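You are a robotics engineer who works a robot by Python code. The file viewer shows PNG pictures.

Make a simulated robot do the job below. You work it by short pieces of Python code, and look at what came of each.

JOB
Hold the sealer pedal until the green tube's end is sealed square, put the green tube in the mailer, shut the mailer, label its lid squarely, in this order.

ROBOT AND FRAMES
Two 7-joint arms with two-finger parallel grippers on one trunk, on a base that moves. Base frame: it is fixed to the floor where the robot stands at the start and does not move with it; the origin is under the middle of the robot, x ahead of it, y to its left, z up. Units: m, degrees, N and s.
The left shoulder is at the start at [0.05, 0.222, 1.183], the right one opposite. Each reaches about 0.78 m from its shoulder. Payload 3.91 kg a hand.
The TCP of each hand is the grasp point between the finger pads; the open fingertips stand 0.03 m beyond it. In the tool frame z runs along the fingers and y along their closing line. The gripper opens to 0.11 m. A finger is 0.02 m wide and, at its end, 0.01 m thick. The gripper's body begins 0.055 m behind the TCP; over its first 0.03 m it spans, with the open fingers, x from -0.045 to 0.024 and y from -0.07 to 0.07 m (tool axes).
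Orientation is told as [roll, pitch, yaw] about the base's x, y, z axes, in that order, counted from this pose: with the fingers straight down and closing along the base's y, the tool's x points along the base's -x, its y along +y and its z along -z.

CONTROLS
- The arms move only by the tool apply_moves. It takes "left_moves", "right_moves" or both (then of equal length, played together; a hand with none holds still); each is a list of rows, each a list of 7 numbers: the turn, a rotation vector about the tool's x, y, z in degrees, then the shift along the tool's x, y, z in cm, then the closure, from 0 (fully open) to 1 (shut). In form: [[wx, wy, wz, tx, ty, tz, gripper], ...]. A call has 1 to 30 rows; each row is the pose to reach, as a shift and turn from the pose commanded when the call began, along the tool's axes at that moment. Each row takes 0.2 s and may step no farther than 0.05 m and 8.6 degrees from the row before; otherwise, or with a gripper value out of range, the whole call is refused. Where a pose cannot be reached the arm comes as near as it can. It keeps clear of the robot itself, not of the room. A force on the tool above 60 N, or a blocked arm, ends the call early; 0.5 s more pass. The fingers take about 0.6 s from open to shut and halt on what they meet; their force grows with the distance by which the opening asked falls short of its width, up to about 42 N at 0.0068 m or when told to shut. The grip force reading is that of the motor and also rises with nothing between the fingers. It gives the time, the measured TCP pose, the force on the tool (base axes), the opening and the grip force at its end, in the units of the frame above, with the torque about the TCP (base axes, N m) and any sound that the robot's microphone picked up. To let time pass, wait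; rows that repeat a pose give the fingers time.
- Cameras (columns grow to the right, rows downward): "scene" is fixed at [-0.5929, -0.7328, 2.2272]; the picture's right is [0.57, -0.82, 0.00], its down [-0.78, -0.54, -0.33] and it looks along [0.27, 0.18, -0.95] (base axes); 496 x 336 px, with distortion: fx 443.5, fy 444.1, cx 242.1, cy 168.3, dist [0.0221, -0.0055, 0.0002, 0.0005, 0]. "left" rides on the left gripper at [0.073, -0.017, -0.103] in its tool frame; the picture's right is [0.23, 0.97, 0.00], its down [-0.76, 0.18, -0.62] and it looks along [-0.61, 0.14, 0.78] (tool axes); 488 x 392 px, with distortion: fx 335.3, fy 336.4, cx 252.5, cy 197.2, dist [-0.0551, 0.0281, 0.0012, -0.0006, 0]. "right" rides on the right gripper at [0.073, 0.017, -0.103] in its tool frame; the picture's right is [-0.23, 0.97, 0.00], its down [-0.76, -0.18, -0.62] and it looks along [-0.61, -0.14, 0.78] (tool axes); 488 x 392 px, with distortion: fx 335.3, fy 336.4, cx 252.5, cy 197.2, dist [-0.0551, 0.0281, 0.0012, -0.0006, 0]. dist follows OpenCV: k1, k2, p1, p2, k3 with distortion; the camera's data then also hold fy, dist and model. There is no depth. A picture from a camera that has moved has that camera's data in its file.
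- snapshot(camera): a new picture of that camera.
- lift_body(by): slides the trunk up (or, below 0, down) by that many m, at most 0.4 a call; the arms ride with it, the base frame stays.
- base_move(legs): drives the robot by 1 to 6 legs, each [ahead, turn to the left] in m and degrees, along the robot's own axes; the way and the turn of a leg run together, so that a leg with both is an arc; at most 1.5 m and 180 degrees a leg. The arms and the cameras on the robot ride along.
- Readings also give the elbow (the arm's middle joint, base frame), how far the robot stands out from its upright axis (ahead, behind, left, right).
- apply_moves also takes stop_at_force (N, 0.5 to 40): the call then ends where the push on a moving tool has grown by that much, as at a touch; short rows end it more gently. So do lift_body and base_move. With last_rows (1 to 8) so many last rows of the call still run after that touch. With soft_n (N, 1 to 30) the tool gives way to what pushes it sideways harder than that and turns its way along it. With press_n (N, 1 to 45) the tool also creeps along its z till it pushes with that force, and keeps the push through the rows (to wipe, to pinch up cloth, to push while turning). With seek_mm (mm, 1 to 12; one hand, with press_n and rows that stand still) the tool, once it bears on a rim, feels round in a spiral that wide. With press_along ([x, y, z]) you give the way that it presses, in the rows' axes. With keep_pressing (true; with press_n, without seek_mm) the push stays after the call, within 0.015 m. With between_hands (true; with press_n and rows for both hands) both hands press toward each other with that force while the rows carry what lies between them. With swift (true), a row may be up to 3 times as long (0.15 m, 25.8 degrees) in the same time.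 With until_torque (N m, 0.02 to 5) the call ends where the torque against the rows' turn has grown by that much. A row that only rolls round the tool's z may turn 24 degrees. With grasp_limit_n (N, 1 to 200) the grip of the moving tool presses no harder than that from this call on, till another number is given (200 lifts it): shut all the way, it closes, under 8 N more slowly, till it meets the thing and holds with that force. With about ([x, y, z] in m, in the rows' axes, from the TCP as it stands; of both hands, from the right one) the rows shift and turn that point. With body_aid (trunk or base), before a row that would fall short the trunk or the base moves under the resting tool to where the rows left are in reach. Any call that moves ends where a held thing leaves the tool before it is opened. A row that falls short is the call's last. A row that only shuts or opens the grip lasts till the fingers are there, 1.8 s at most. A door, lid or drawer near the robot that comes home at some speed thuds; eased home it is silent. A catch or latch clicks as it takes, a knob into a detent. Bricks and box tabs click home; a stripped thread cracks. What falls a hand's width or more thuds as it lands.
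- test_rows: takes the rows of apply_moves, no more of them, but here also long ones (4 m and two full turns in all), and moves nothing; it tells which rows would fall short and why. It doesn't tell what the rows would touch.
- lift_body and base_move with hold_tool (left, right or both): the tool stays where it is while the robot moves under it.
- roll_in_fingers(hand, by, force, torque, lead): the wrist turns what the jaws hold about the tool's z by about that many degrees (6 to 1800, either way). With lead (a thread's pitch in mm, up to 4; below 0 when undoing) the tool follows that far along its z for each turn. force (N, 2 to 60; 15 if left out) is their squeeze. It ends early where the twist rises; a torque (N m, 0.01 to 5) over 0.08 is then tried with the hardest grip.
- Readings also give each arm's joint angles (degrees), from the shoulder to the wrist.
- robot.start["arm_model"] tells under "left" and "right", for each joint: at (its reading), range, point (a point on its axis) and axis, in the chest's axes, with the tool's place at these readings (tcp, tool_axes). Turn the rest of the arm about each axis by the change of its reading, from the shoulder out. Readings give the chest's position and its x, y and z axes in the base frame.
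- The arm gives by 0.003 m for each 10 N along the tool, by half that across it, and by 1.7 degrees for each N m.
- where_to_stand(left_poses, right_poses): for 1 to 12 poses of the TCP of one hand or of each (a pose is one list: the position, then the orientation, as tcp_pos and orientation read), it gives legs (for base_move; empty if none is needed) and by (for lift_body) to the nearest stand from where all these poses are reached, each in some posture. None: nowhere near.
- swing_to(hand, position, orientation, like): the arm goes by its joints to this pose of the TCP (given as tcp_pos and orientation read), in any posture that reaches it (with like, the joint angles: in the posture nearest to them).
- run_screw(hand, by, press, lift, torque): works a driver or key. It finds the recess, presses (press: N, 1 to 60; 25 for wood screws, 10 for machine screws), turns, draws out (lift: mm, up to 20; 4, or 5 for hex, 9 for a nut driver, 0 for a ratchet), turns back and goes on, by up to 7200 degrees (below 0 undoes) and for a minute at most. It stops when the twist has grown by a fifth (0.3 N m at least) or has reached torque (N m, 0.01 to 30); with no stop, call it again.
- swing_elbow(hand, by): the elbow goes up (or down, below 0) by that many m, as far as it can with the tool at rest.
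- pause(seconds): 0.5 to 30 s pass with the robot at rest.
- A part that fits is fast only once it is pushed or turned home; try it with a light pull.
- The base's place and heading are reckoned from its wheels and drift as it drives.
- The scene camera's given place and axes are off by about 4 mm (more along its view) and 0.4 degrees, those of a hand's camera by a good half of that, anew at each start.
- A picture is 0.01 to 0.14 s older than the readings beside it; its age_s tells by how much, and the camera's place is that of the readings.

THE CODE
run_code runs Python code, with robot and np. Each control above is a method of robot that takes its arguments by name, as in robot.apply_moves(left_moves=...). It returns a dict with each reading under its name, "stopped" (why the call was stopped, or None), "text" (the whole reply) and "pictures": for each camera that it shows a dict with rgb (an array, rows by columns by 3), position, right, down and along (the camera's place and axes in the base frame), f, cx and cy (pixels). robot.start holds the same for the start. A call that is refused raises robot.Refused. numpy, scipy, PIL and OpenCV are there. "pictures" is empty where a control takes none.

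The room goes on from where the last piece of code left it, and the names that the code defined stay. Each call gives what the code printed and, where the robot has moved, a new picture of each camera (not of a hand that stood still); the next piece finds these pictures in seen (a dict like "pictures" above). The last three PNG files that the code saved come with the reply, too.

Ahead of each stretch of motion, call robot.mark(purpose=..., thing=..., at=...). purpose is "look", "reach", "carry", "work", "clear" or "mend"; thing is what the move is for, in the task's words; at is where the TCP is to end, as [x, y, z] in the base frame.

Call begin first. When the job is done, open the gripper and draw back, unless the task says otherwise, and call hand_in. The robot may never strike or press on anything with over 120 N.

Request:
begin()

```text
The code runs in /workdir/runs/start0.
clock: 0.0
left_tcp_pos: [0.335, -0.0666, 1.175]
left_orientation: [-0.1, 0.0, 0.1]
left_ft_force: [-0.7, 0.7, 1.4]
left_torque: [0.02, -0.01, -0.02]
left_gripper_width: 0.1102
left_grasp_force: 0.0
left_joint angles: [118.3, 3.0, -85.4, 89.3, -61.7, 95.7, -91.0]
left_elbow: [0.3111, 0.2167, 1.3235]
right_tcp_pos: [0.0561, -0.4783, 1.2699]
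right_orientation: [0.1, 0.0, 0.0]
right_ft_force: [0.6, 0.1, -0.7]
right_torque: [0.03, 0.01, 0.01]
right_gripper_width: 0.1103
right_grasp_force: 0.0
right_joint angles: [138.1, 4.3, 53.0, 108.1, 34.8, 96.3, 47.6]
right_elbow: [0.241, -0.2611, 1.4119]
trunk travel left (down, up): [-0.425, 0.057]
robot x, y, heading: [-0.0007, -0.0014, 0.0]
stands out: [0.388, 0.293, 0.293, 0.548]
chest position: [-0.0004, 0.0004, 1.1832]
chest axes: [[1.0, 0.0, 0.0], [0.0, 1.0, 0.0], [0.0, 0.0, 1.0]]
at 0 s; pictures: scene, right, left
```

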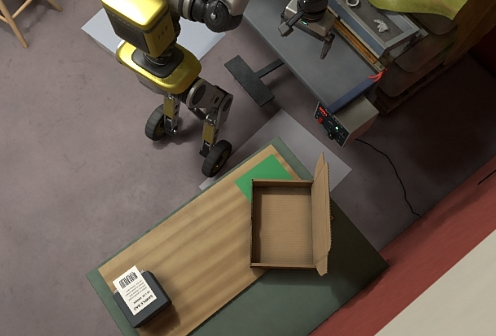

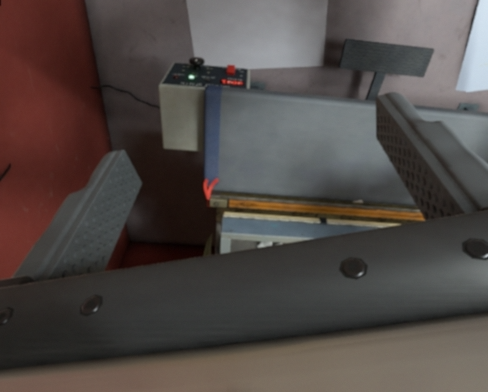

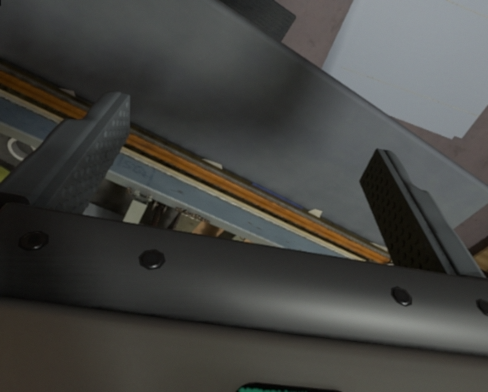

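```python
import cv2, numpy as np
from PIL import Image
st=robot.start
print(st.keys())
for k,v in st.items():
    if k not in('pictures','text'): print(k,v)
for k,p in st['pictures'].items():
    print(k,{a:b for a,b in p.items() if a!='rgb'})
def save(name,rgb,box=None,s=3):
    if box is not None:
        rgb=rgb[box[1]:box[3],box[0]:box[2]]
    Image.fromarray(cv2.resize(np.ascontiguousarray(rgb),None,fx=s,fy=s,interpolation=cv2.INTER_CUBIC)).save(name)
save('a.png',st['pictures']['scene']['rgb'],None,3)
save('b.png',st['pictures']['right']['rgb'],None,3)
save('c.png',st['pictures']['left']['rgb'],None,3)
print([m for m in dir(robot) if not m.startswith('_')])
```

```text
dict_keys(['stopped', 'text', 'clock', 'left_tcp_pos', 'left_orientation', 'left_ft_force', 'left_torque', 'left_gripper_width', 'left_grasp_force', 'left_joint angles', 'left_elbow', 'right_tcp_pos', 'right_orientation', 'right_ft_force', 'right_torque', 'right_gripper_width', 'right_grasp_force', 'right_joint angles', 'right_elbow', 'trunk travel left (down, up)', 'robot x, y, heading', 'stands out', 'chest position', 'chest axes', 'pictures', 'arm_model'])
stopped None
clock 0.0
left_tcp_pos [0.335, -0.0666, 1.175]
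left_orientation [-0.1, 0.0, 0.1]
left_ft_force [-0.7, 0.7, 1.4]
left_torque [0.02, -0.01, -0.02]
left_gripper_width 0.1102
left_grasp_force 0.0
left_joint angles [118.3, 3.0, -85.4, 89.3, -61.7, 95.7, -91.0]
left_elbow [0.3111, 0.2167, 1.3235]
right_tcp_pos [0.0561, -0.4783, 1.2699]
right_orientation [0.1, 0.0, 0.0]
right_ft_force [0.6, 0.1, -0.7]
right_torque [0.03, 0.01, 0.01]
right_gripper_width 0.1103
right_grasp_force 0.0
right_joint angles [138.1, 4.3, 53.0, 108.1, 34.8, 96.3, 47.6]
right_elbow [0.241, -0.2611, 1.4119]
trunk travel left (down, up) [-0.425, 0.057]
robot x, y, heading [-0.0007, -0.0014, 0.0]
stands out [0.388, 0.293, 0.293, 0.548]
chest position [-0.0004, 0.0004, 1.1832]
chest axes [[1.0, 0.0, 0.0], [0.0, 1.0, 0.0], [0.0, 0.0, 1.0]]
arm_model {'left': {'at': [118.31, 3.04, -85.43, 89.31, -61.66, 95.74, -91.02], 'range': [[-66.0, 170.0], [-23.0, 147.0], [-147.0, 147.0], [2.0, 144.0], [-164.0, 164.0], [-115.0, 115.0], [-172.0, 172.0]], 'point': [[0.05, 0.1578, 0.0], [0.05, 0.2222, 0.0], [0.1285, 0.227, 0.0423], [0.3118, 0.2181, 0.1428], [0.3312, 0.1278, 0.1616], [0.335, -0.067, 0.1814], [0.335, -0.0671, 0.1264]], 'axis': [[0.0, -1.0, 0.0], [-0.4742, 0.0, 0.8804], [-0.8792, -0.0531, -0.4735], [0.4764, -0.0796, -0.8756], [-0.0193, 0.9947, -0.101], [0.9998, 0.0195, 0.0002], [-0.0002, 0.001, 1.0]], 'slides': [False, False, False, False, False, False, False], 'tcp': [0.335, -0.0672, -0.0086], 'tool_axes': [[-1.0, -0.0017, -0.0002], [-0.0017, 1.0, -0.001], [0.0002, -0.001, -1.0]]}, 'right': {'at': [138.07, 4.25, 53.04, 108.07, 34.81, 96.28, 47.64], 'range': [[-66.0, 170.0], [-23.0, 147.0], [-147.0, 147.0], [2.0, 144.0], [-164.0, 164.0], [-115.0, 115.0], [-172.0, 172.0]], 'point': [[0.05, -0.1578, 0.0], [0.05, -0.2222, 0.0], [0.1095, -0.2289, 0.0662], [0.2386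, -0.2602, 0.2279], [0.1865, -0.3343, 0.2544], [0.0554, -0.4782, 0.2759], [0.0554, -0.4782, 0.2209]], 'axis': [[0.0, -1.0, 0.0], [0.7439, 0.0, -0.6683], [0.6664, -0.0741, 0.7419], [0.5647, -0.5996, -0.5671], [-0.6695, -0.7346, 0.11], [0.7391, -0.6736, 0.0003], [-0.0002, -0.0007, -1.0]], 'slides': [False, False, False, False, False, False, False], 'tcp': [0.0554, -0.4783, 0.0859], 'tool_axes': [[-1.0, -0.0002, 0.0002], [-0.0002, 1.0, -0.0007], [-0.0002, -0.0007, -1.0]]}}
scene {'position': array([-0.5929, -0.7328,  2.2272]), 'right': array([ 0.5682, -0.8229,  0.    ]), 'down': array([-0.778 , -0.5372, -0.3256]), 'along': array([ 0.268 ,  0.185 , -0.9455]), 'f': 443.5, 'cx': 242.1, 'cy': 168.3, 'fy': 444.1, 'dist': array([ 0.0221, -0.0055,  0.0002,  0.0005,  0.    ]), 'model': 'radial', 'age_s': 0.026}
right {'position': array([-0.0182, -0.4619,  1.3725]), 'right': array([ 0.2267,  0.974 , -0.001 ]), 'down': array([ 0.7615, -0.1766,  0.6236]), 'along': array([ 0.6072, -0.1421, -0.7817]), 'f': 335.3, 'cx': 252.5, 'cy': 197.2, 'fy': 336.4, 'dist': array([-0.0551,  0.0281,  0.0012, -0.0006,  0.    ]), 'model': 'radial', 'age_s': 0.046}
left {'position': array([ 0.2611, -0.0825,  1.2775]), 'right': array([-2.282e-01,  9.737e-01, -6.000e-04]), 'down': array([0.7611, 0.1788, 0.6236]), 'along': array([ 0.6072,  0.1417, -0.7818]), 'f': 335.3, 'cx': 252.5, 'cy': 197.2, 'fy': 336.4, 'dist': array([-0.0551,  0.0281,  0.0012, -0.0006,  0.    ]), 'model': 'radial', 'age_s': 0.025}
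['Refused', 'start']
at 0 s; pictures: a.png, b.png, c.png
```

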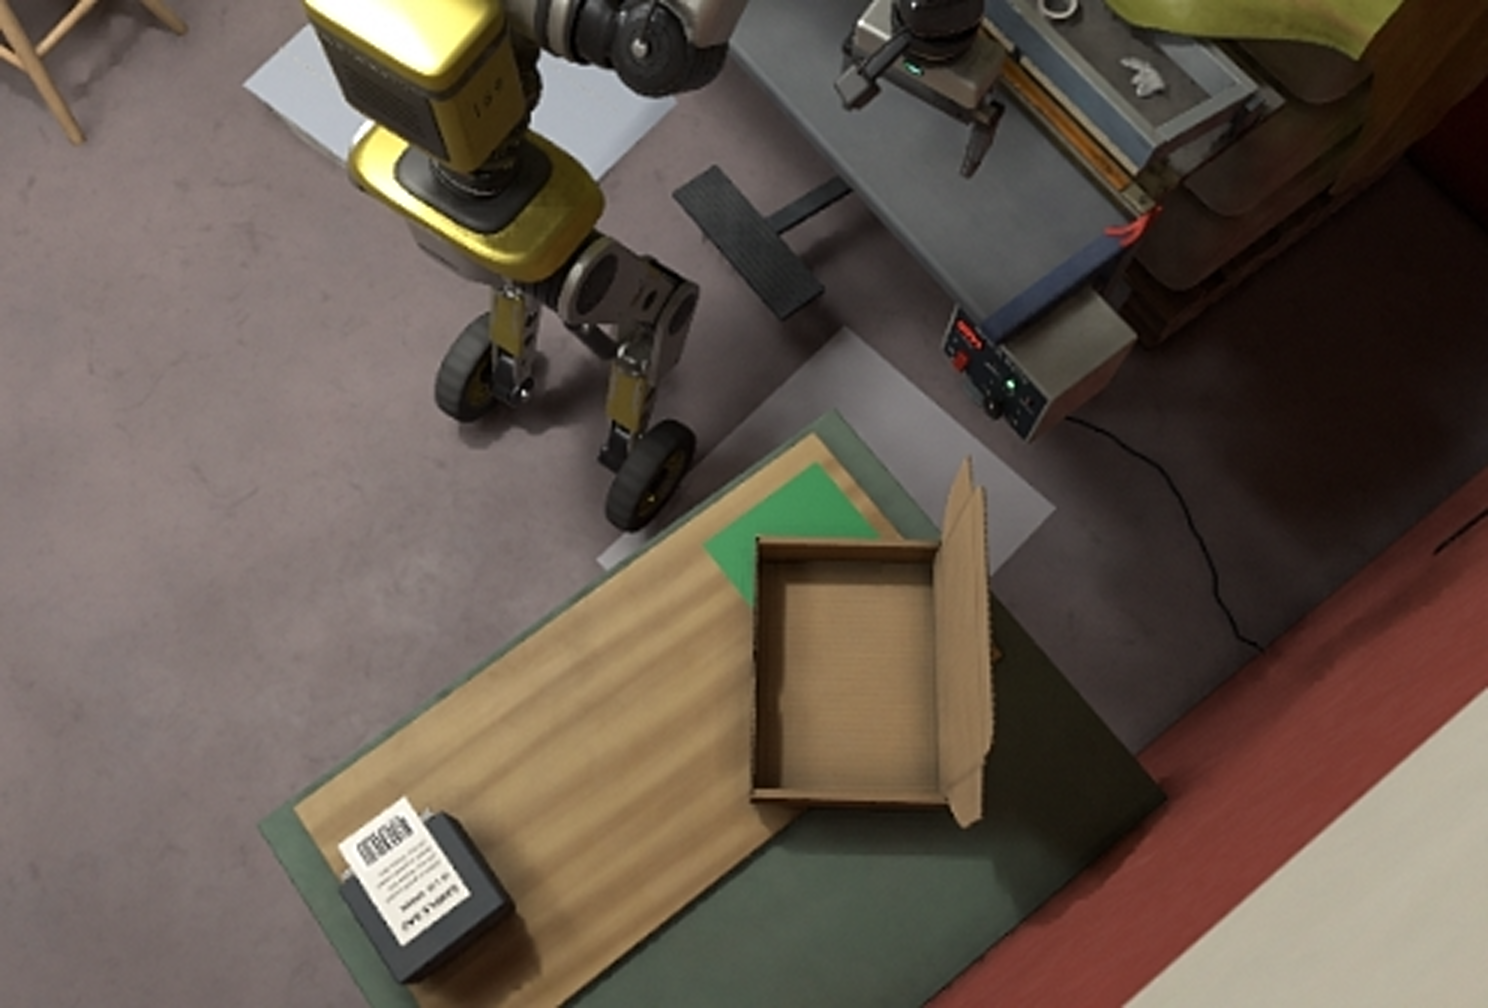

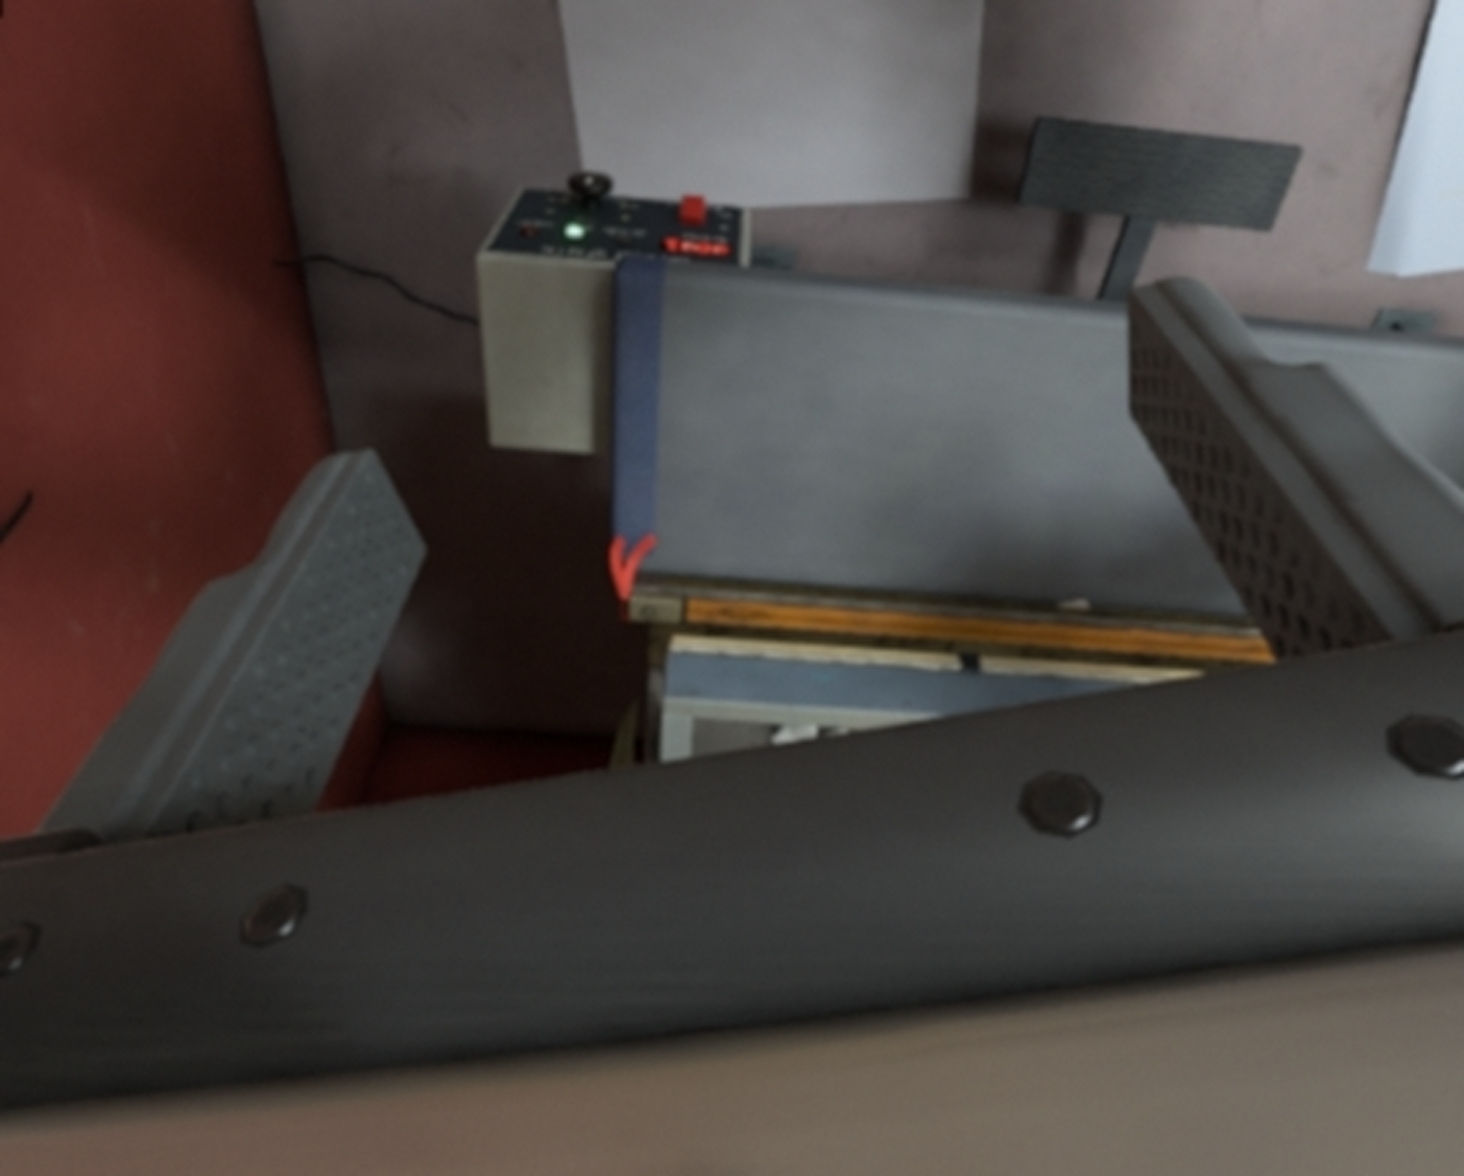

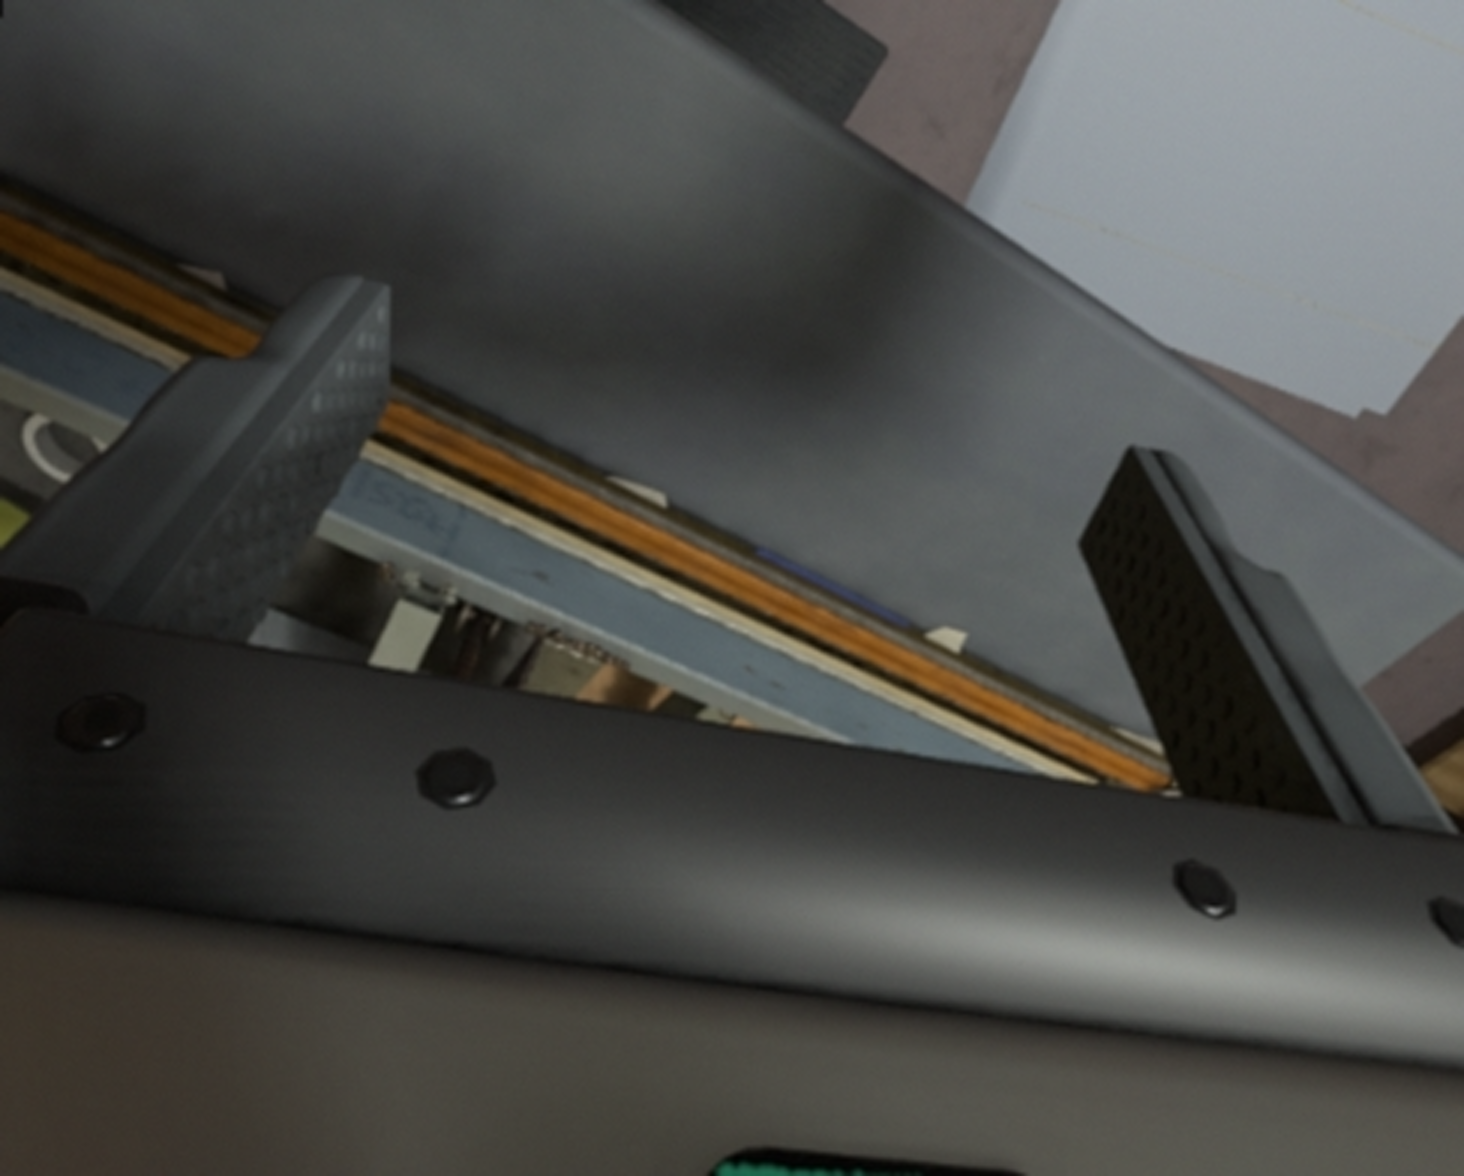

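```python
from scipy.spatial.transform import Rotation as Rot
np.set_printoptions(precision=4,suppress=True,linewidth=150)
def Kmat(p): return np.array([[p['f'],0,p['cx']],[0,p.get('fy',p['f']),p['cy']],[0,0,1.]])
def ray(p,u,v):
    x=cv2.undistortPoints(np.array([[[u,v]]],float),Kmat(p),np.array(p['dist'],float))[0,0]
    d=x[0]*np.array(p['right'])+x[1]*np.array(p['down'])+np.array(p['along'])
    return np.array(p['position']),d/np.linalg.norm(d)
def proj(p,X):
    X=np.atleast_2d(np.array(X,float))-p['position']
    c=np.stack([X@p['right'],X@p['down'],X@p['along']],1)
    uv,_=cv2.projectPoints(c,np.zeros(3),np.zeros(3),Kmat(p),np.array(p['dist'],float))
    return uv[:,0]
def onz(p,u,v,z):
    o,d=ray(p,u,v); return o+d*(z-o[2])/d[2]
def tri(obs):
    A=np.zeros((3,3));b=np.zeros(3);R=[]
    for p,u,v in obs:
        o,d=ray(p,u,v);M=np.eye(3)-np.outer(d,d);A+=M;b+=M@o;R.append((o,M))
    X=np.linalg.solve(A,b)
    return X,[round(float(np.linalg.norm(M@(X-o))),4) for o,M in R]
def f3(u,v,s=3,box=(0,0)): return ((u+.5)/s-.5+box[0],(v+.5)/s-.5+box[1])
S0,R0,L0=[st['pictures'][k] for k in('scene','right','left')]
for n,a,b in [('ped -x+y',(672,193),(1302,147)),('ped +x+y',(716,166),(1272,229)),('ped+x-y',(823,290),(1018,202)),('ped-x-y',(782,319),(1040,117)),
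  ('green led',(1010,384),(574,230)),('red btn',(960,360),(693,207)),('box',(1138,339),(492,445)),('boxfront',(1048,399),(480,255)),('redwire',(1140,228),(624,575)),('floor sheet',(846,327),(972,198)),('bar end',(1130,200),(687,610))]:
    print(n,tri([(S0,*f3(*a)),(R0,*f3(*b))]))
for z in(0.7,0.8,0.9):
    print(z,[onz(S0,*f3(*a),z) for a in [(834,408),(259,826),(1167,798),(815,433),(295,806),(820,463),(704,545)]])
print(onz(S0,*f3(630,515),0.0),onz(S0,*f3(465,415),0.0))
save('a.png',S0['rgb'],(200,0,496,170),5)
save('b.png',S0['rgb'],(220,130,360,290),7)
save('c.png',S0['rgb'],(90,245,190,336),10)
```

```text
ped -x+y (array([0.4379, 0.0992, 0.1256]), [0.0028, 0.0028])
ped +x+y (array([0.5283, 0.0662, 0.131 ]), [0.0003, 0.0003])
ped+x-y (array([ 0.4122, -0.2451,  0.167 ]), [0.0039, 0.0039])
ped-x-y (array([ 0.3225, -0.2164,  0.1707]), [0.0013, 0.0013])
green led (array([ 0.1742, -0.6339,  0.7001]), [0.0006, 0.0006])
red btn (array([ 0.1934, -0.5594,  0.6467]), [0.0006, 0.0006])
box (array([ 0.2976, -0.7349,  0.7369]), [0.0007, 0.0007])
boxfront (array([ 0.1613, -0.6851,  0.7456]), [0.0015, 0.0015])
redwire (array([ 0.4036, -0.6631,  0.7809]), [0.0009, 0.0009])
floor sheet (array([ 0.4604, -0.2762, -0.0173]), [0.0008, 0.0008])
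bar end (array([ 0.4514, -0.6312,  0.7641]), [0.0058, 0.0058])
0.7 [array([ 0.0214, -0.4701,  0.7   ]), array([-0.7683, -0.2178,  0.7   ]), array([-0.1646, -1.0381,  0.7   ]), array([-0.02  , -0.4691,  0.7   ]), array([-0.729 , -0.2365,  0.7   ]), array([-0.0496, -0.496 ,  0.7   ]), array([-0.2168, -0.4391,  0.7   ])]
0.8 [array([-0.0188, -0.4873,  0.8   ]), array([-0.7568, -0.2516,  0.8   ]), array([-0.1926, -1.0181,  0.8   ]), array([-0.0575, -0.4864,  0.8   ]), array([-0.7201, -0.269 ,  0.8   ]), array([-0.0852, -0.5115,  0.8   ]), array([-0.2414, -0.4584,  0.8   ])]
0.9 [array([-0.059 , -0.5045,  0.9   ]), array([-0.7454, -0.2853,  0.9   ]), array([-0.2207, -0.9981,  0.9   ]), array([-0.095 , -0.5037,  0.9   ]), array([-0.7112, -0.3015,  0.9   ]), array([-0.1208, -0.527 ,  0.9   ]), array([-0.266 , -0.4776,  0.9   ])]
[-0.0732 -0.1652  0.    ] [-0.0885  0.1929 -0.    ]
at 0 s; pictures: a.png, b.png, c.png
```

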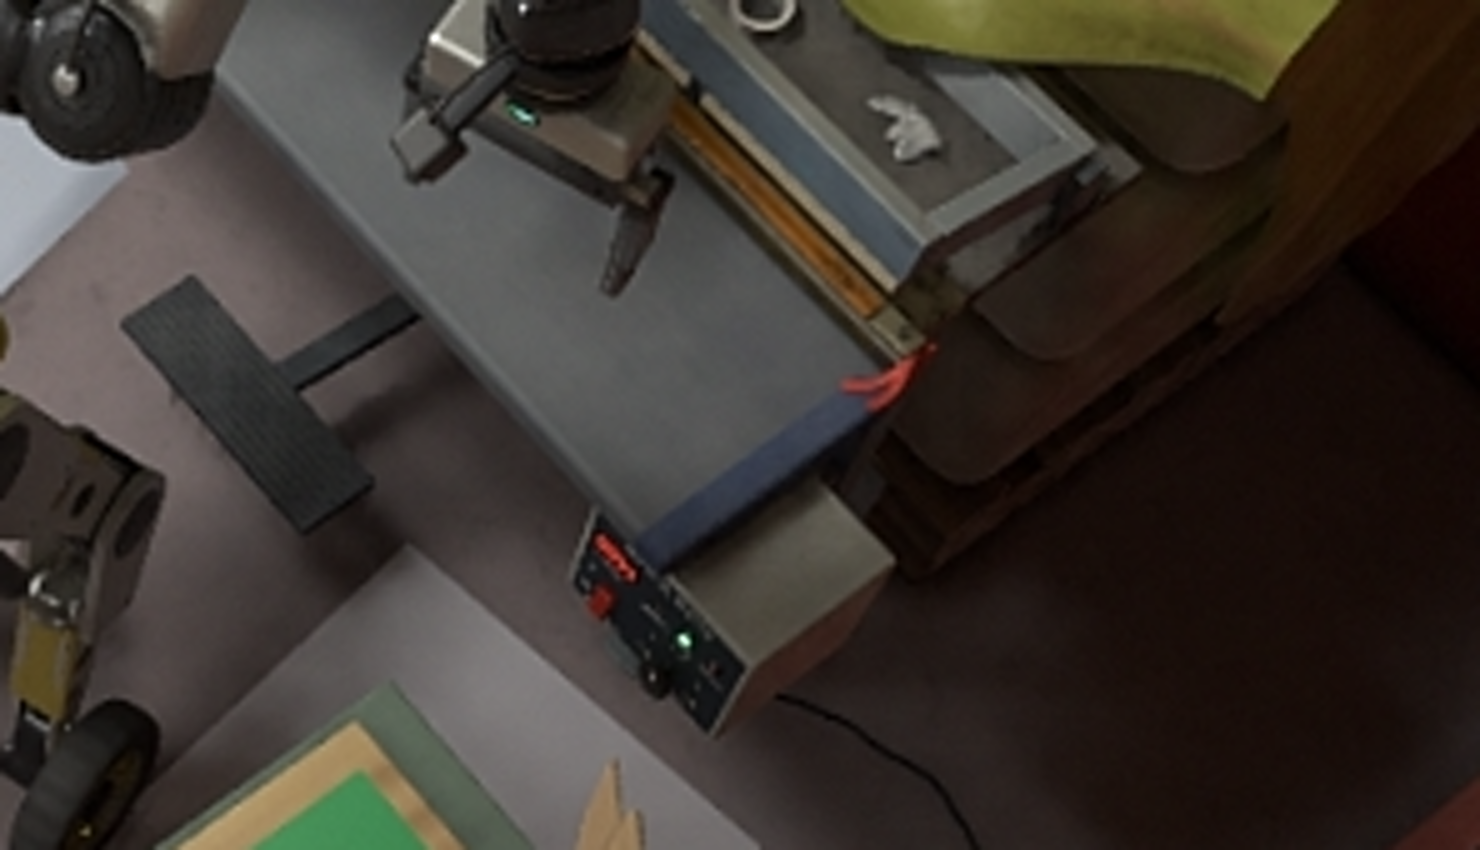

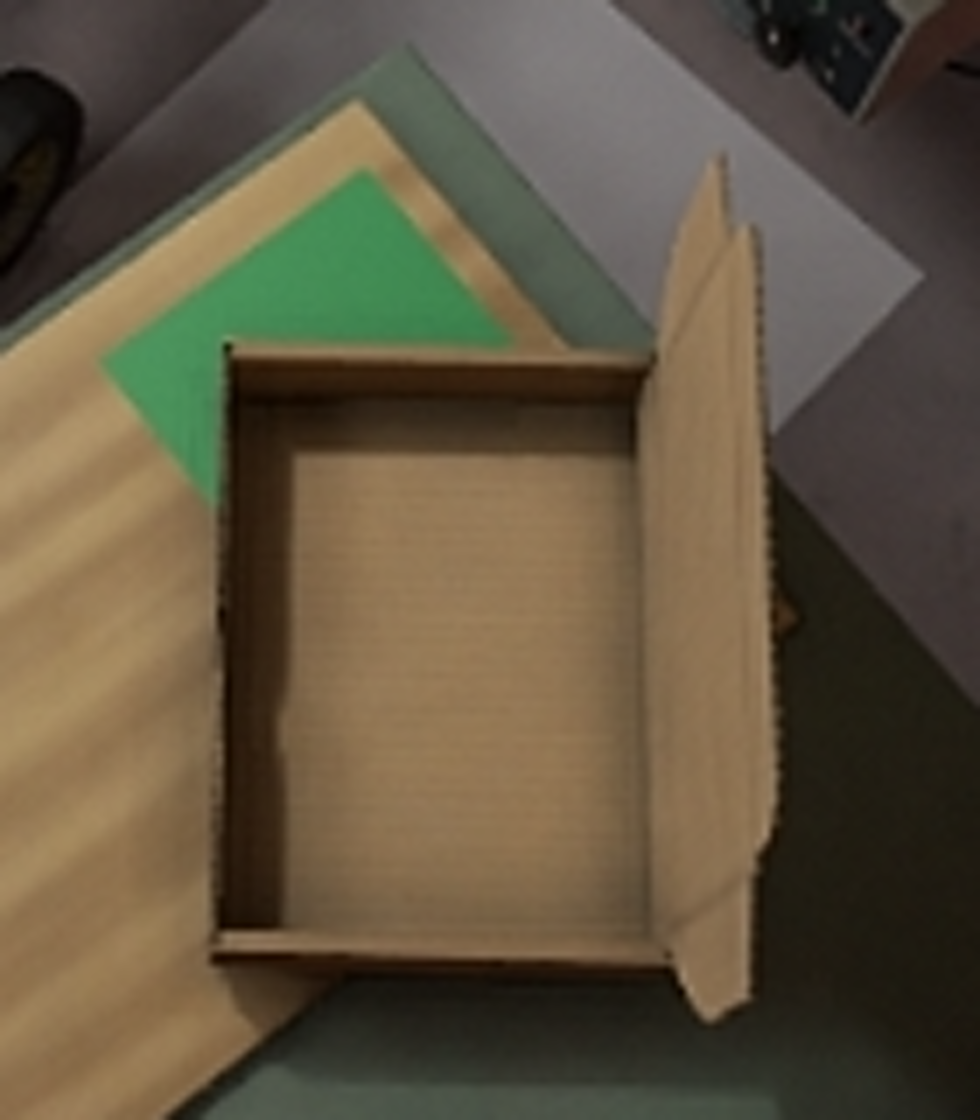

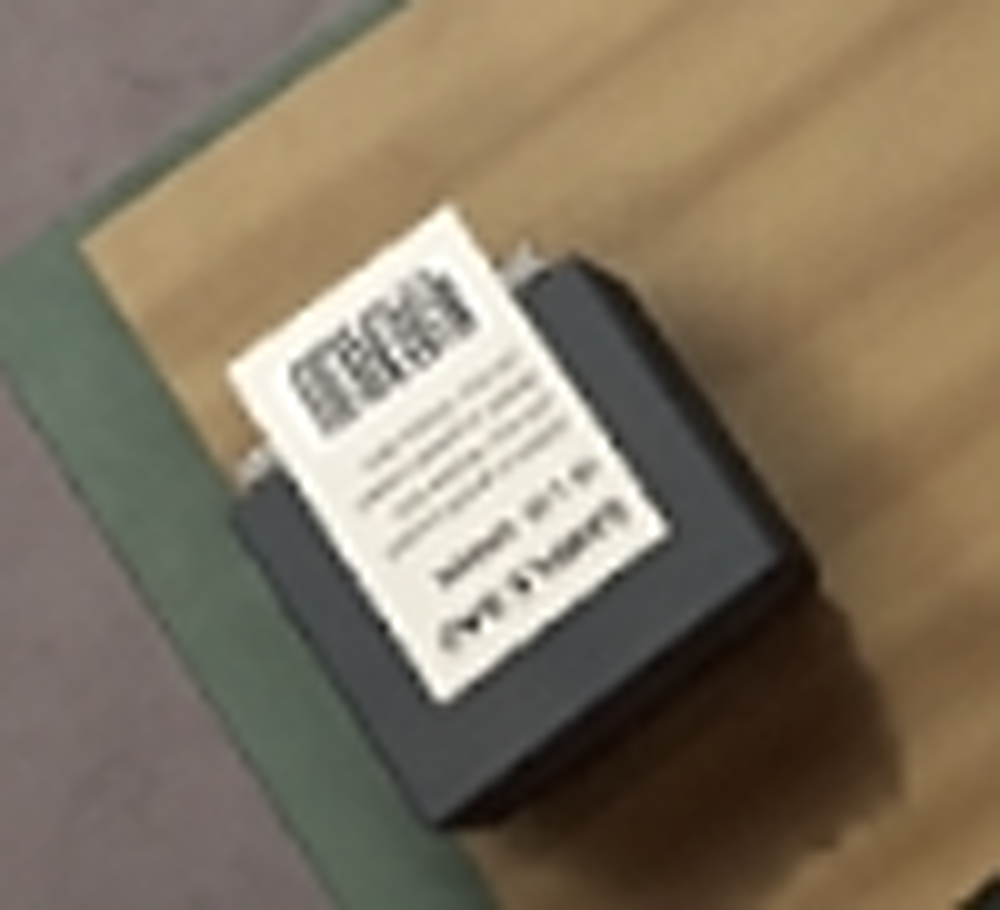

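```python
for z in (0.76,0.78):
    print(z)
    for n,p,a in [('Rfront1',R0,(670,262)),('Rfront2',R0,(1460,340)),('Sfront1',S0,(980,322)),('Sfront2',S0,(735,60)),('Lfront',L0,(640,0)),('Lfront',L0,(1460,560)),('Lside',L0,(1460,615)),('Lside',L0,(1365,688)),('Lbar',L0,(0,232)),('Lbar',L0,(1165,778)),('Rbar',R0,(687,610)),('Rbar',R0,(1260,645)),('Lwood',L0,(1445,775))]:
        print(n,onz(p,*f3(*a),z))
save('a.png',L0['rgb'],(340,130,488,300),7)
save('b.png',R0['rgb'],(150,45,280,110),10)
save('c.png',S0['rgb'],(0,0,260,190),5)
```

```text
0.76
Rfront1 [ 0.1902 -0.5674  0.76  ]
Rfront2 [ 0.3544 -0.0724  0.76  ]
Sfront1 [ 0.194 -0.565  0.76 ]
Sfront2 [ 0.3383 -0.1021  0.76  ]
Lfront [ 0.3414 -0.1192  0.76  ]
Lfront [0.531  0.4523 0.76  ]
Lside [0.5717 0.4831 0.76  ]
Lside [0.6479 0.4595 0.76  ]
Lbar [ 0.5192 -0.4291  0.76  ]
Lbar [0.7697 0.362  0.76  ]
Rbar [ 0.4619 -0.6322  0.76  ]
Rbar [ 0.6041 -0.1835  0.76  ]
Lwood [0.7171 0.5797 0.76  ]
0.78
Rfront1 [ 0.1834 -0.5639  0.78  ]
Rfront2 [ 0.3422 -0.0851  0.78  ]
Sfront1 [ 0.1833 -0.5673  0.78  ]
Sfront2 [ 0.3256 -0.1107  0.78  ]
Lfront [ 0.3383 -0.1178  0.78  ]
Lfront [0.5205 0.4317 0.78  ]
Lside [0.5597 0.4613 0.78  ]
Lside [0.6329 0.4385 0.78  ]
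Lbar [ 0.5092 -0.4157  0.78  ]
Lbar [0.7501 0.3448 0.78  ]
Rbar [ 0.4462 -0.6267  0.78  ]
Rbar [ 0.5837 -0.1926  0.78  ]
Lwood [0.6994 0.5541 0.78  ]
at 0 s; pictures: a.png, b.png, c.png
```

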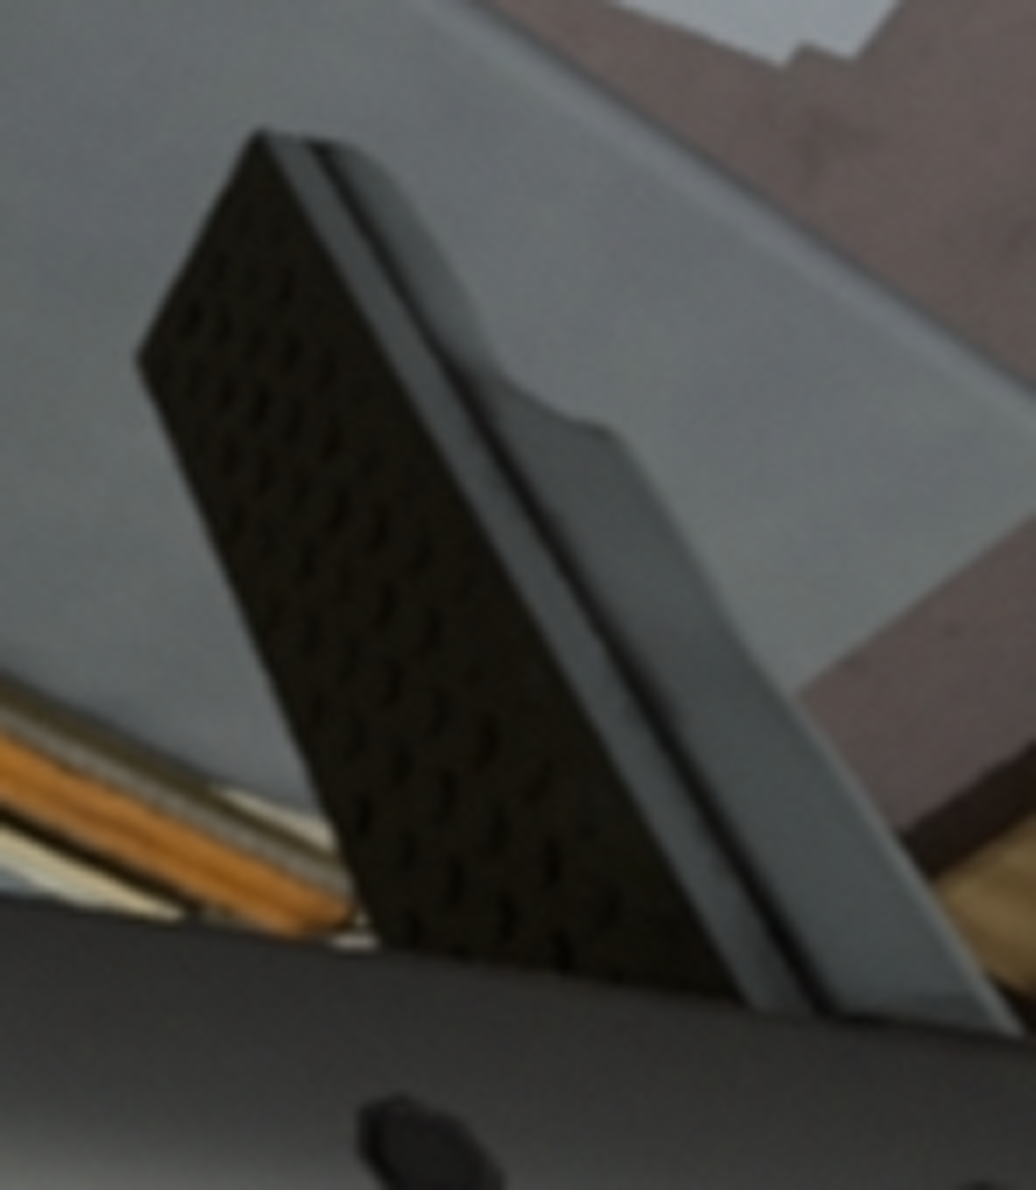

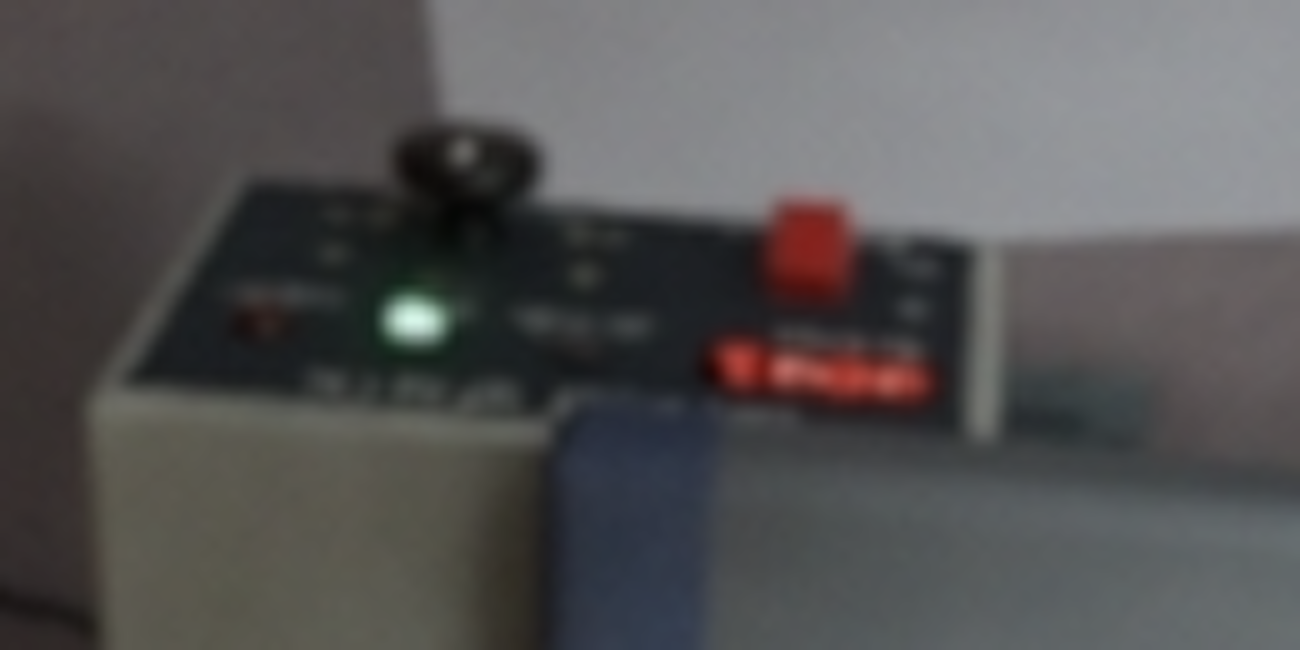

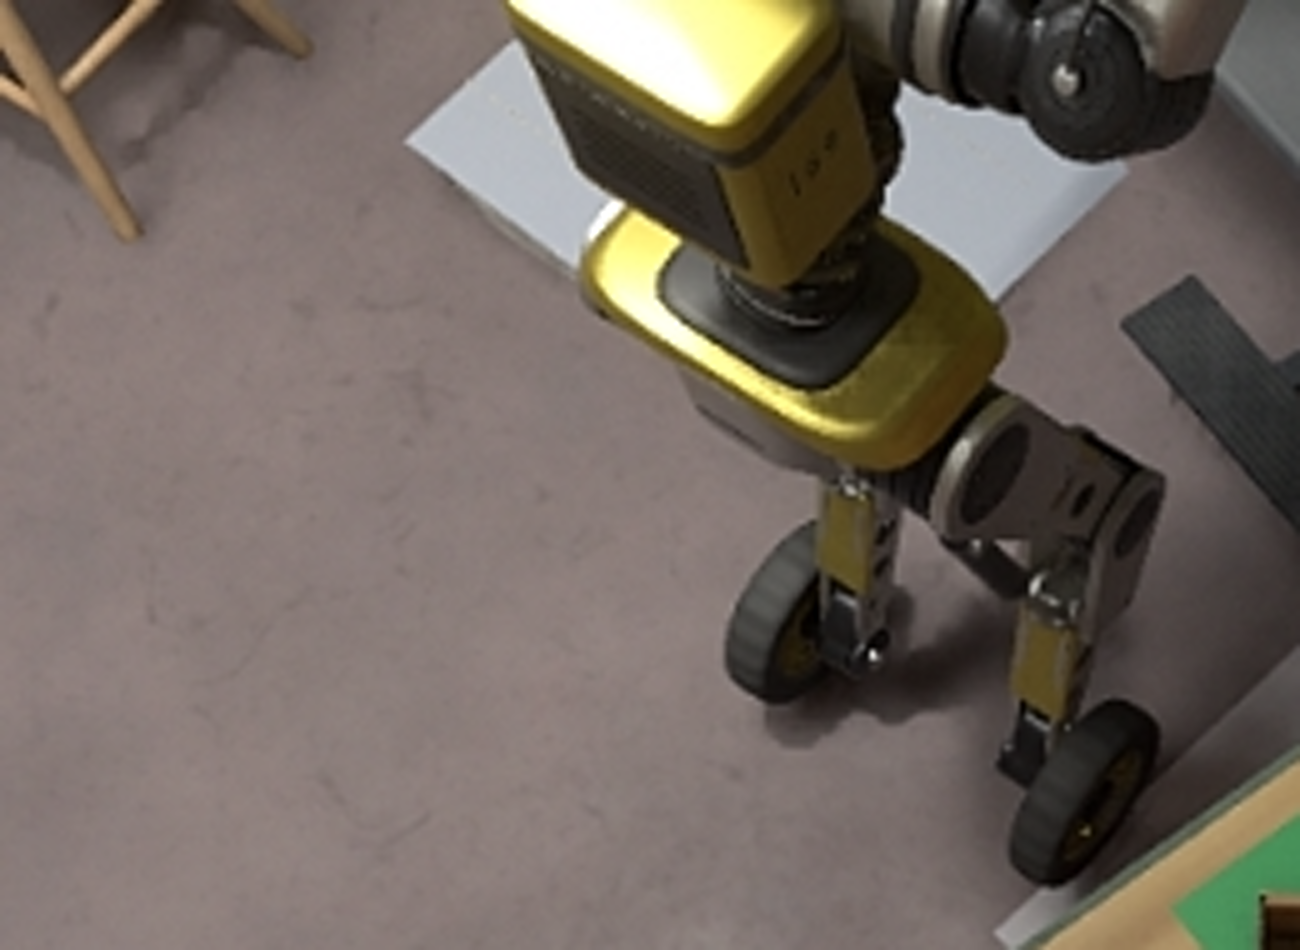

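```python
print('blue sheet',tri([(S0,*f3(676,103)),(L0,*f3(1357,418))]),tri([(S0,*f3(676,103)),(R0,*f3(1372,270))]))
print(onz(L0,*f3(1357,418),0),onz(L0,*f3(970,205),0),onz(R0,*f3(1372,270),0),onz(S0,*f3(676,103),0),onz(S0,*f3(243,85),0))
RZ=np.diag([-1.,1,-1])
def ori2R(o): return Rot.from_euler('xyz',o,degrees=True).as_matrix()@RZ
def R2ori(R): return Rot.from_matrix(R@RZ).as_euler('xyz',degrees=True)
def Rz(a): return Rot.from_euler('z',a,degrees=True).as_matrix()
def Rax(ax,a): ax=np.array(ax,float); return Rot.from_rotvec(ax/np.linalg.norm(ax)*np.radians(a)).as_matrix()
def Rzx(z,x):
    z=np.array(z,float);z/=np.linalg.norm(z);x=np.array(x,float);x=x-z*(x@z);x/=np.linalg.norm(x)
    return np.stack([x,np.cross(z,x),z],1)
last=dict(st)
grip={'left':0.,'right':0.}
def pose(h): return np.array(last[h+'_tcp_pos']),ori2R(last[h+'_orientation'])
def upd(r,show=True):
    last.update({k:v for k,v in r.items() if k not in('pictures',)})
    if show: print(r['text'])
    return r
def dense(p0,R0_,g0,wps,rc=0.04):
    # polyline through waypoints (pos,R,grip) -> dense samples with rounded corners
    P=[p0];Rs=[R0_];G=[g0]
    for w in wps:
        P.append(np.array(w[0],float) if w[0] is not None else P[-1]);Rs.append(w[1] if len(w)>1 and w[1] is not None else Rs[-1]);G.append(w[2] if len(w)>2 and w[2] is not None else G[-1])
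    out=[(P[0],Rs[0],G[0])]
    for i in range(1,len(P)):
        rv=Rot.from_matrix(Rs[i-1].T@Rs[i]).as_rotvec()
        n=max(2,int(np.ceil(max(np.linalg.norm(P[i]-P[i-1])/0.002,np.degrees(np.linalg.norm(rv))/0.4))))
        for k in range(1,n+1):
            t=k/n; out.append((P[i-1]*(1-t)+P[i]*t,Rs[i-1]@Rot.from_rotvec(rv*t).as_matrix(),G[i-1]*(1-t)+G[i]*t))
    w=int(rc/0.002)
    if w>0 and len(wps)>1:
        A=np.array([o[0] for o in out]);Q=Rot.from_matrix(np.array([o[1] for o in out]));o2=[]
        for i in range(len(out)):
            k=min(w,i,len(out)-1-i)
            o2.append((A[i-k:i+k+1].mean(0),Q[i-k:i+k+1].mean().as_matrix(),out[i][2]))
        out=o2
    return out
def cum(D,step,astep):
    s=[0]
    for a,b in zip(D[:-1],D[1:]):
        s.append(s[-1]+max(np.linalg.norm(b[0]-a[0])/step,np.degrees(Rot.from_matrix(a[1].T@b[1]).magnitude())/astep,1e-4))
    return np.array(s)
def prof(n):
    v=np.ones(n)
    if n>=4: v[0]=v[-1]=0.5
    if n>=8: v[0]=0.4;v[1]=0.8;v[-1]=0.3;v[-2]=0.7
    return np.cumsum(v)/v.sum(),v.sum()
def nrows(s):
    n=1
    while prof(n)[1]<s[-1]: n+=1
    return n
def sample(D,s,n):
    o=[]
    for t in prof(n)[0]*s[-1]:
        i=min(max(int(np.searchsorted(s,t)),1),len(s)-1);f=np.clip((t-s[i-1])/(s[i]-s[i-1]),0,1)
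        a,b=D[i-1],D[i]
        o.append((a[0]*(1-f)+b[0]*f,a[1]@Rot.from_rotvec(Rot.from_matrix(a[1].T@b[1]).as_rotvec()*f).as_matrix(),a[2]*(1-f)+b[2]*f))
    return o
def torows(p0,R0_,S):
    return [[*map(float,np.degrees(Rot.from_matrix(R0_.T@R).as_rotvec())),*map(float,100*R0_.T@(p-p0)),float(np.clip(g,0,1))] for p,R,g in S]
def plan(left=None,right=None,step=0.045,astep=8.0,rc=0.04,hold=0,start=None):
    d={}
    for h,w in(('left',left),('right',right)):
        if w is None: continue
        p0,R_=(start or {}).get(h) or pose(h);D=dense(p0,R_,grip[h],w,rc);d[h]=(p0,R_,D,cum(D,step,astep))
    n=max(nrows(v[3]) for v in d.values())
    o={}
    for h,(p0,R_,D,s) in d.items():
        S=sample(D,s,n);S+=[S[-1]]*hold
        o[h+'_moves']=torows(p0,R_,S)
    return o
def test(**k):
    r=robot.test_rows(**plan(**k));print(r['text']);return r
def go(left=None,right=None,step=0.045,astep=8.0,rc=0.04,hold=0,start=None,show=True,**kw):
    o=plan(left,right,step,astep,rc,hold,start)
    r=robot.apply_moves(**o,**kw)
    for k,v in o.items(): grip[k.split('_')[0]]=v[-1][6]
    return upd(r,show)
def tilt(yaw,t): return Rz(yaw)@ori2R([0,-t,0])
print(tilt(0,20))
test(left=[([0.33,0.16,1.30],tilt(62,22))])
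```

```text
blue sheet (array([ 0.131 , -0.1865,  1.2382]), [0.1567, 0.1567]) (array([ 0.6774,  0.2678, -0.0064]), [0.0024, 0.0024])
[0.7396 0.9206 0.    ] [0.5891 0.2659 0.    ] [0.6764 0.2663 0.    ] [0.6715 0.2632 0.    ] [0.2175 0.9906 0.    ]
[[-0.9397  0.      0.342 ]
 [ 0.      1.      0.    ]
 [-0.342   0.     -0.9397]]
every row is in reach
at 0 s; pictures: scene
```

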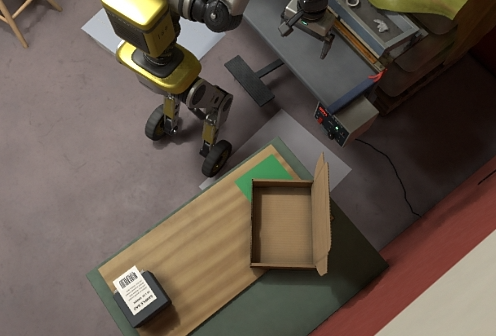

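```python
robot.mark(purpose="look",thing="green tube",at=[0.33,0.16,1.30])
r=go(left=[([0.33,0.16,1.30],tilt(55,22))])
L1=r['pictures']['left']
save('a.png',L1['rgb'][::-1,::-1],None,3)
```

```text
clock: 2.5
left_tcp_pos: [0.3305, 0.1599, 1.2981]
left_orientation: [0.0, -22.0, 55.0]
left_ft_force: [-0.4, -0.2, 0.0]
left_torque: [0.02, -0.01, -0.01]
left_gripper_width: 0.1102
left_grasp_force: 0.0
left_joint angles: [151.5, 31.6, -103.4, 103.0, -54.7, 111.0, -60.6]
left_elbow: [0.178, 0.3619, 1.4139]
right_tcp_pos: [0.0561, -0.4784, 1.2699]
right_orientation: [0.1, 0.0, 0.0]
right_ft_force: [-0.1, -0.1, -0.6]
right_torque: [0.04, -0.01, -0.01]
right_gripper_width: 0.1103
right_grasp_force: 0.0
right_joint angles: [138.1, 4.3, 53.0, 108.0, 34.8, 96.3, 47.7]
right_elbow: [0.2388, -0.2607, 1.4115]
left joints allow a turn about the tool's z of: [110.0, -240.0]
trunk travel left (down, up): [-0.425, 0.057]
robot x, y, heading: [-0.0007, -0.0014, 0.0]
stands out: [0.395, 0.293, 0.425, 0.548]
chest position: [-0.0004, 0.0004, 1.1828]
chest axes: [[1.0, 0.0, 0.0], [0.0, 1.0, 0.0], [0.0, 0.0, 1.0]]
Traceback (most recent call last):
  File "code5", line 4, in <module>
    L1=r['pictures']['left']
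       ~~~~~~~~~~~~~^^^^^^^^
KeyError: 'left'
at 2 s; pictures: scene, left
```

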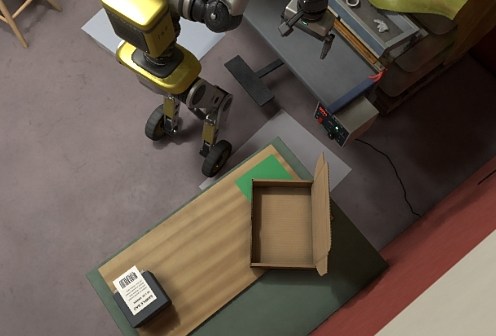

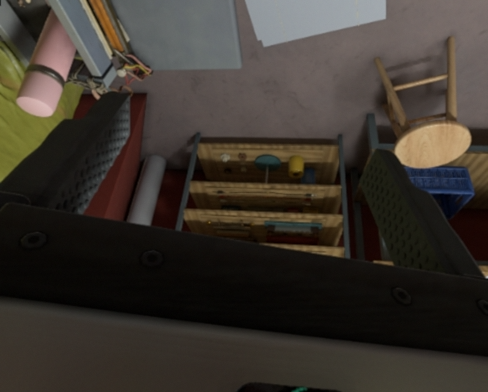

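```python
def snap(c):
    return robot.snapshot(camera=c)['pictures'][c]
L1=seen['left']
def gam(rgb,g=0.7): return (255*(rgb/255.)**g).astype(np.uint8)
save('a.png',gam(L1['rgb'])[::-1,::-1],None,3)
save('b.png',gam(L1['rgb']),(0,0,170,200),6)
for z in (0.9,1.0,1.1): print(onz(L1,35,105,z),onz(L1,62,20,z))
```

```text
[0.9284 0.3284 0.9   ] [0.7106 0.2126 0.9   ]
[0.7899 0.2717 1.    ] [0.6187 0.1807 1.    ]
[0.6514 0.215  1.1   ] [0.5269 0.1488 1.1   ]
at 2 s; pictures: a.png, b.png
```

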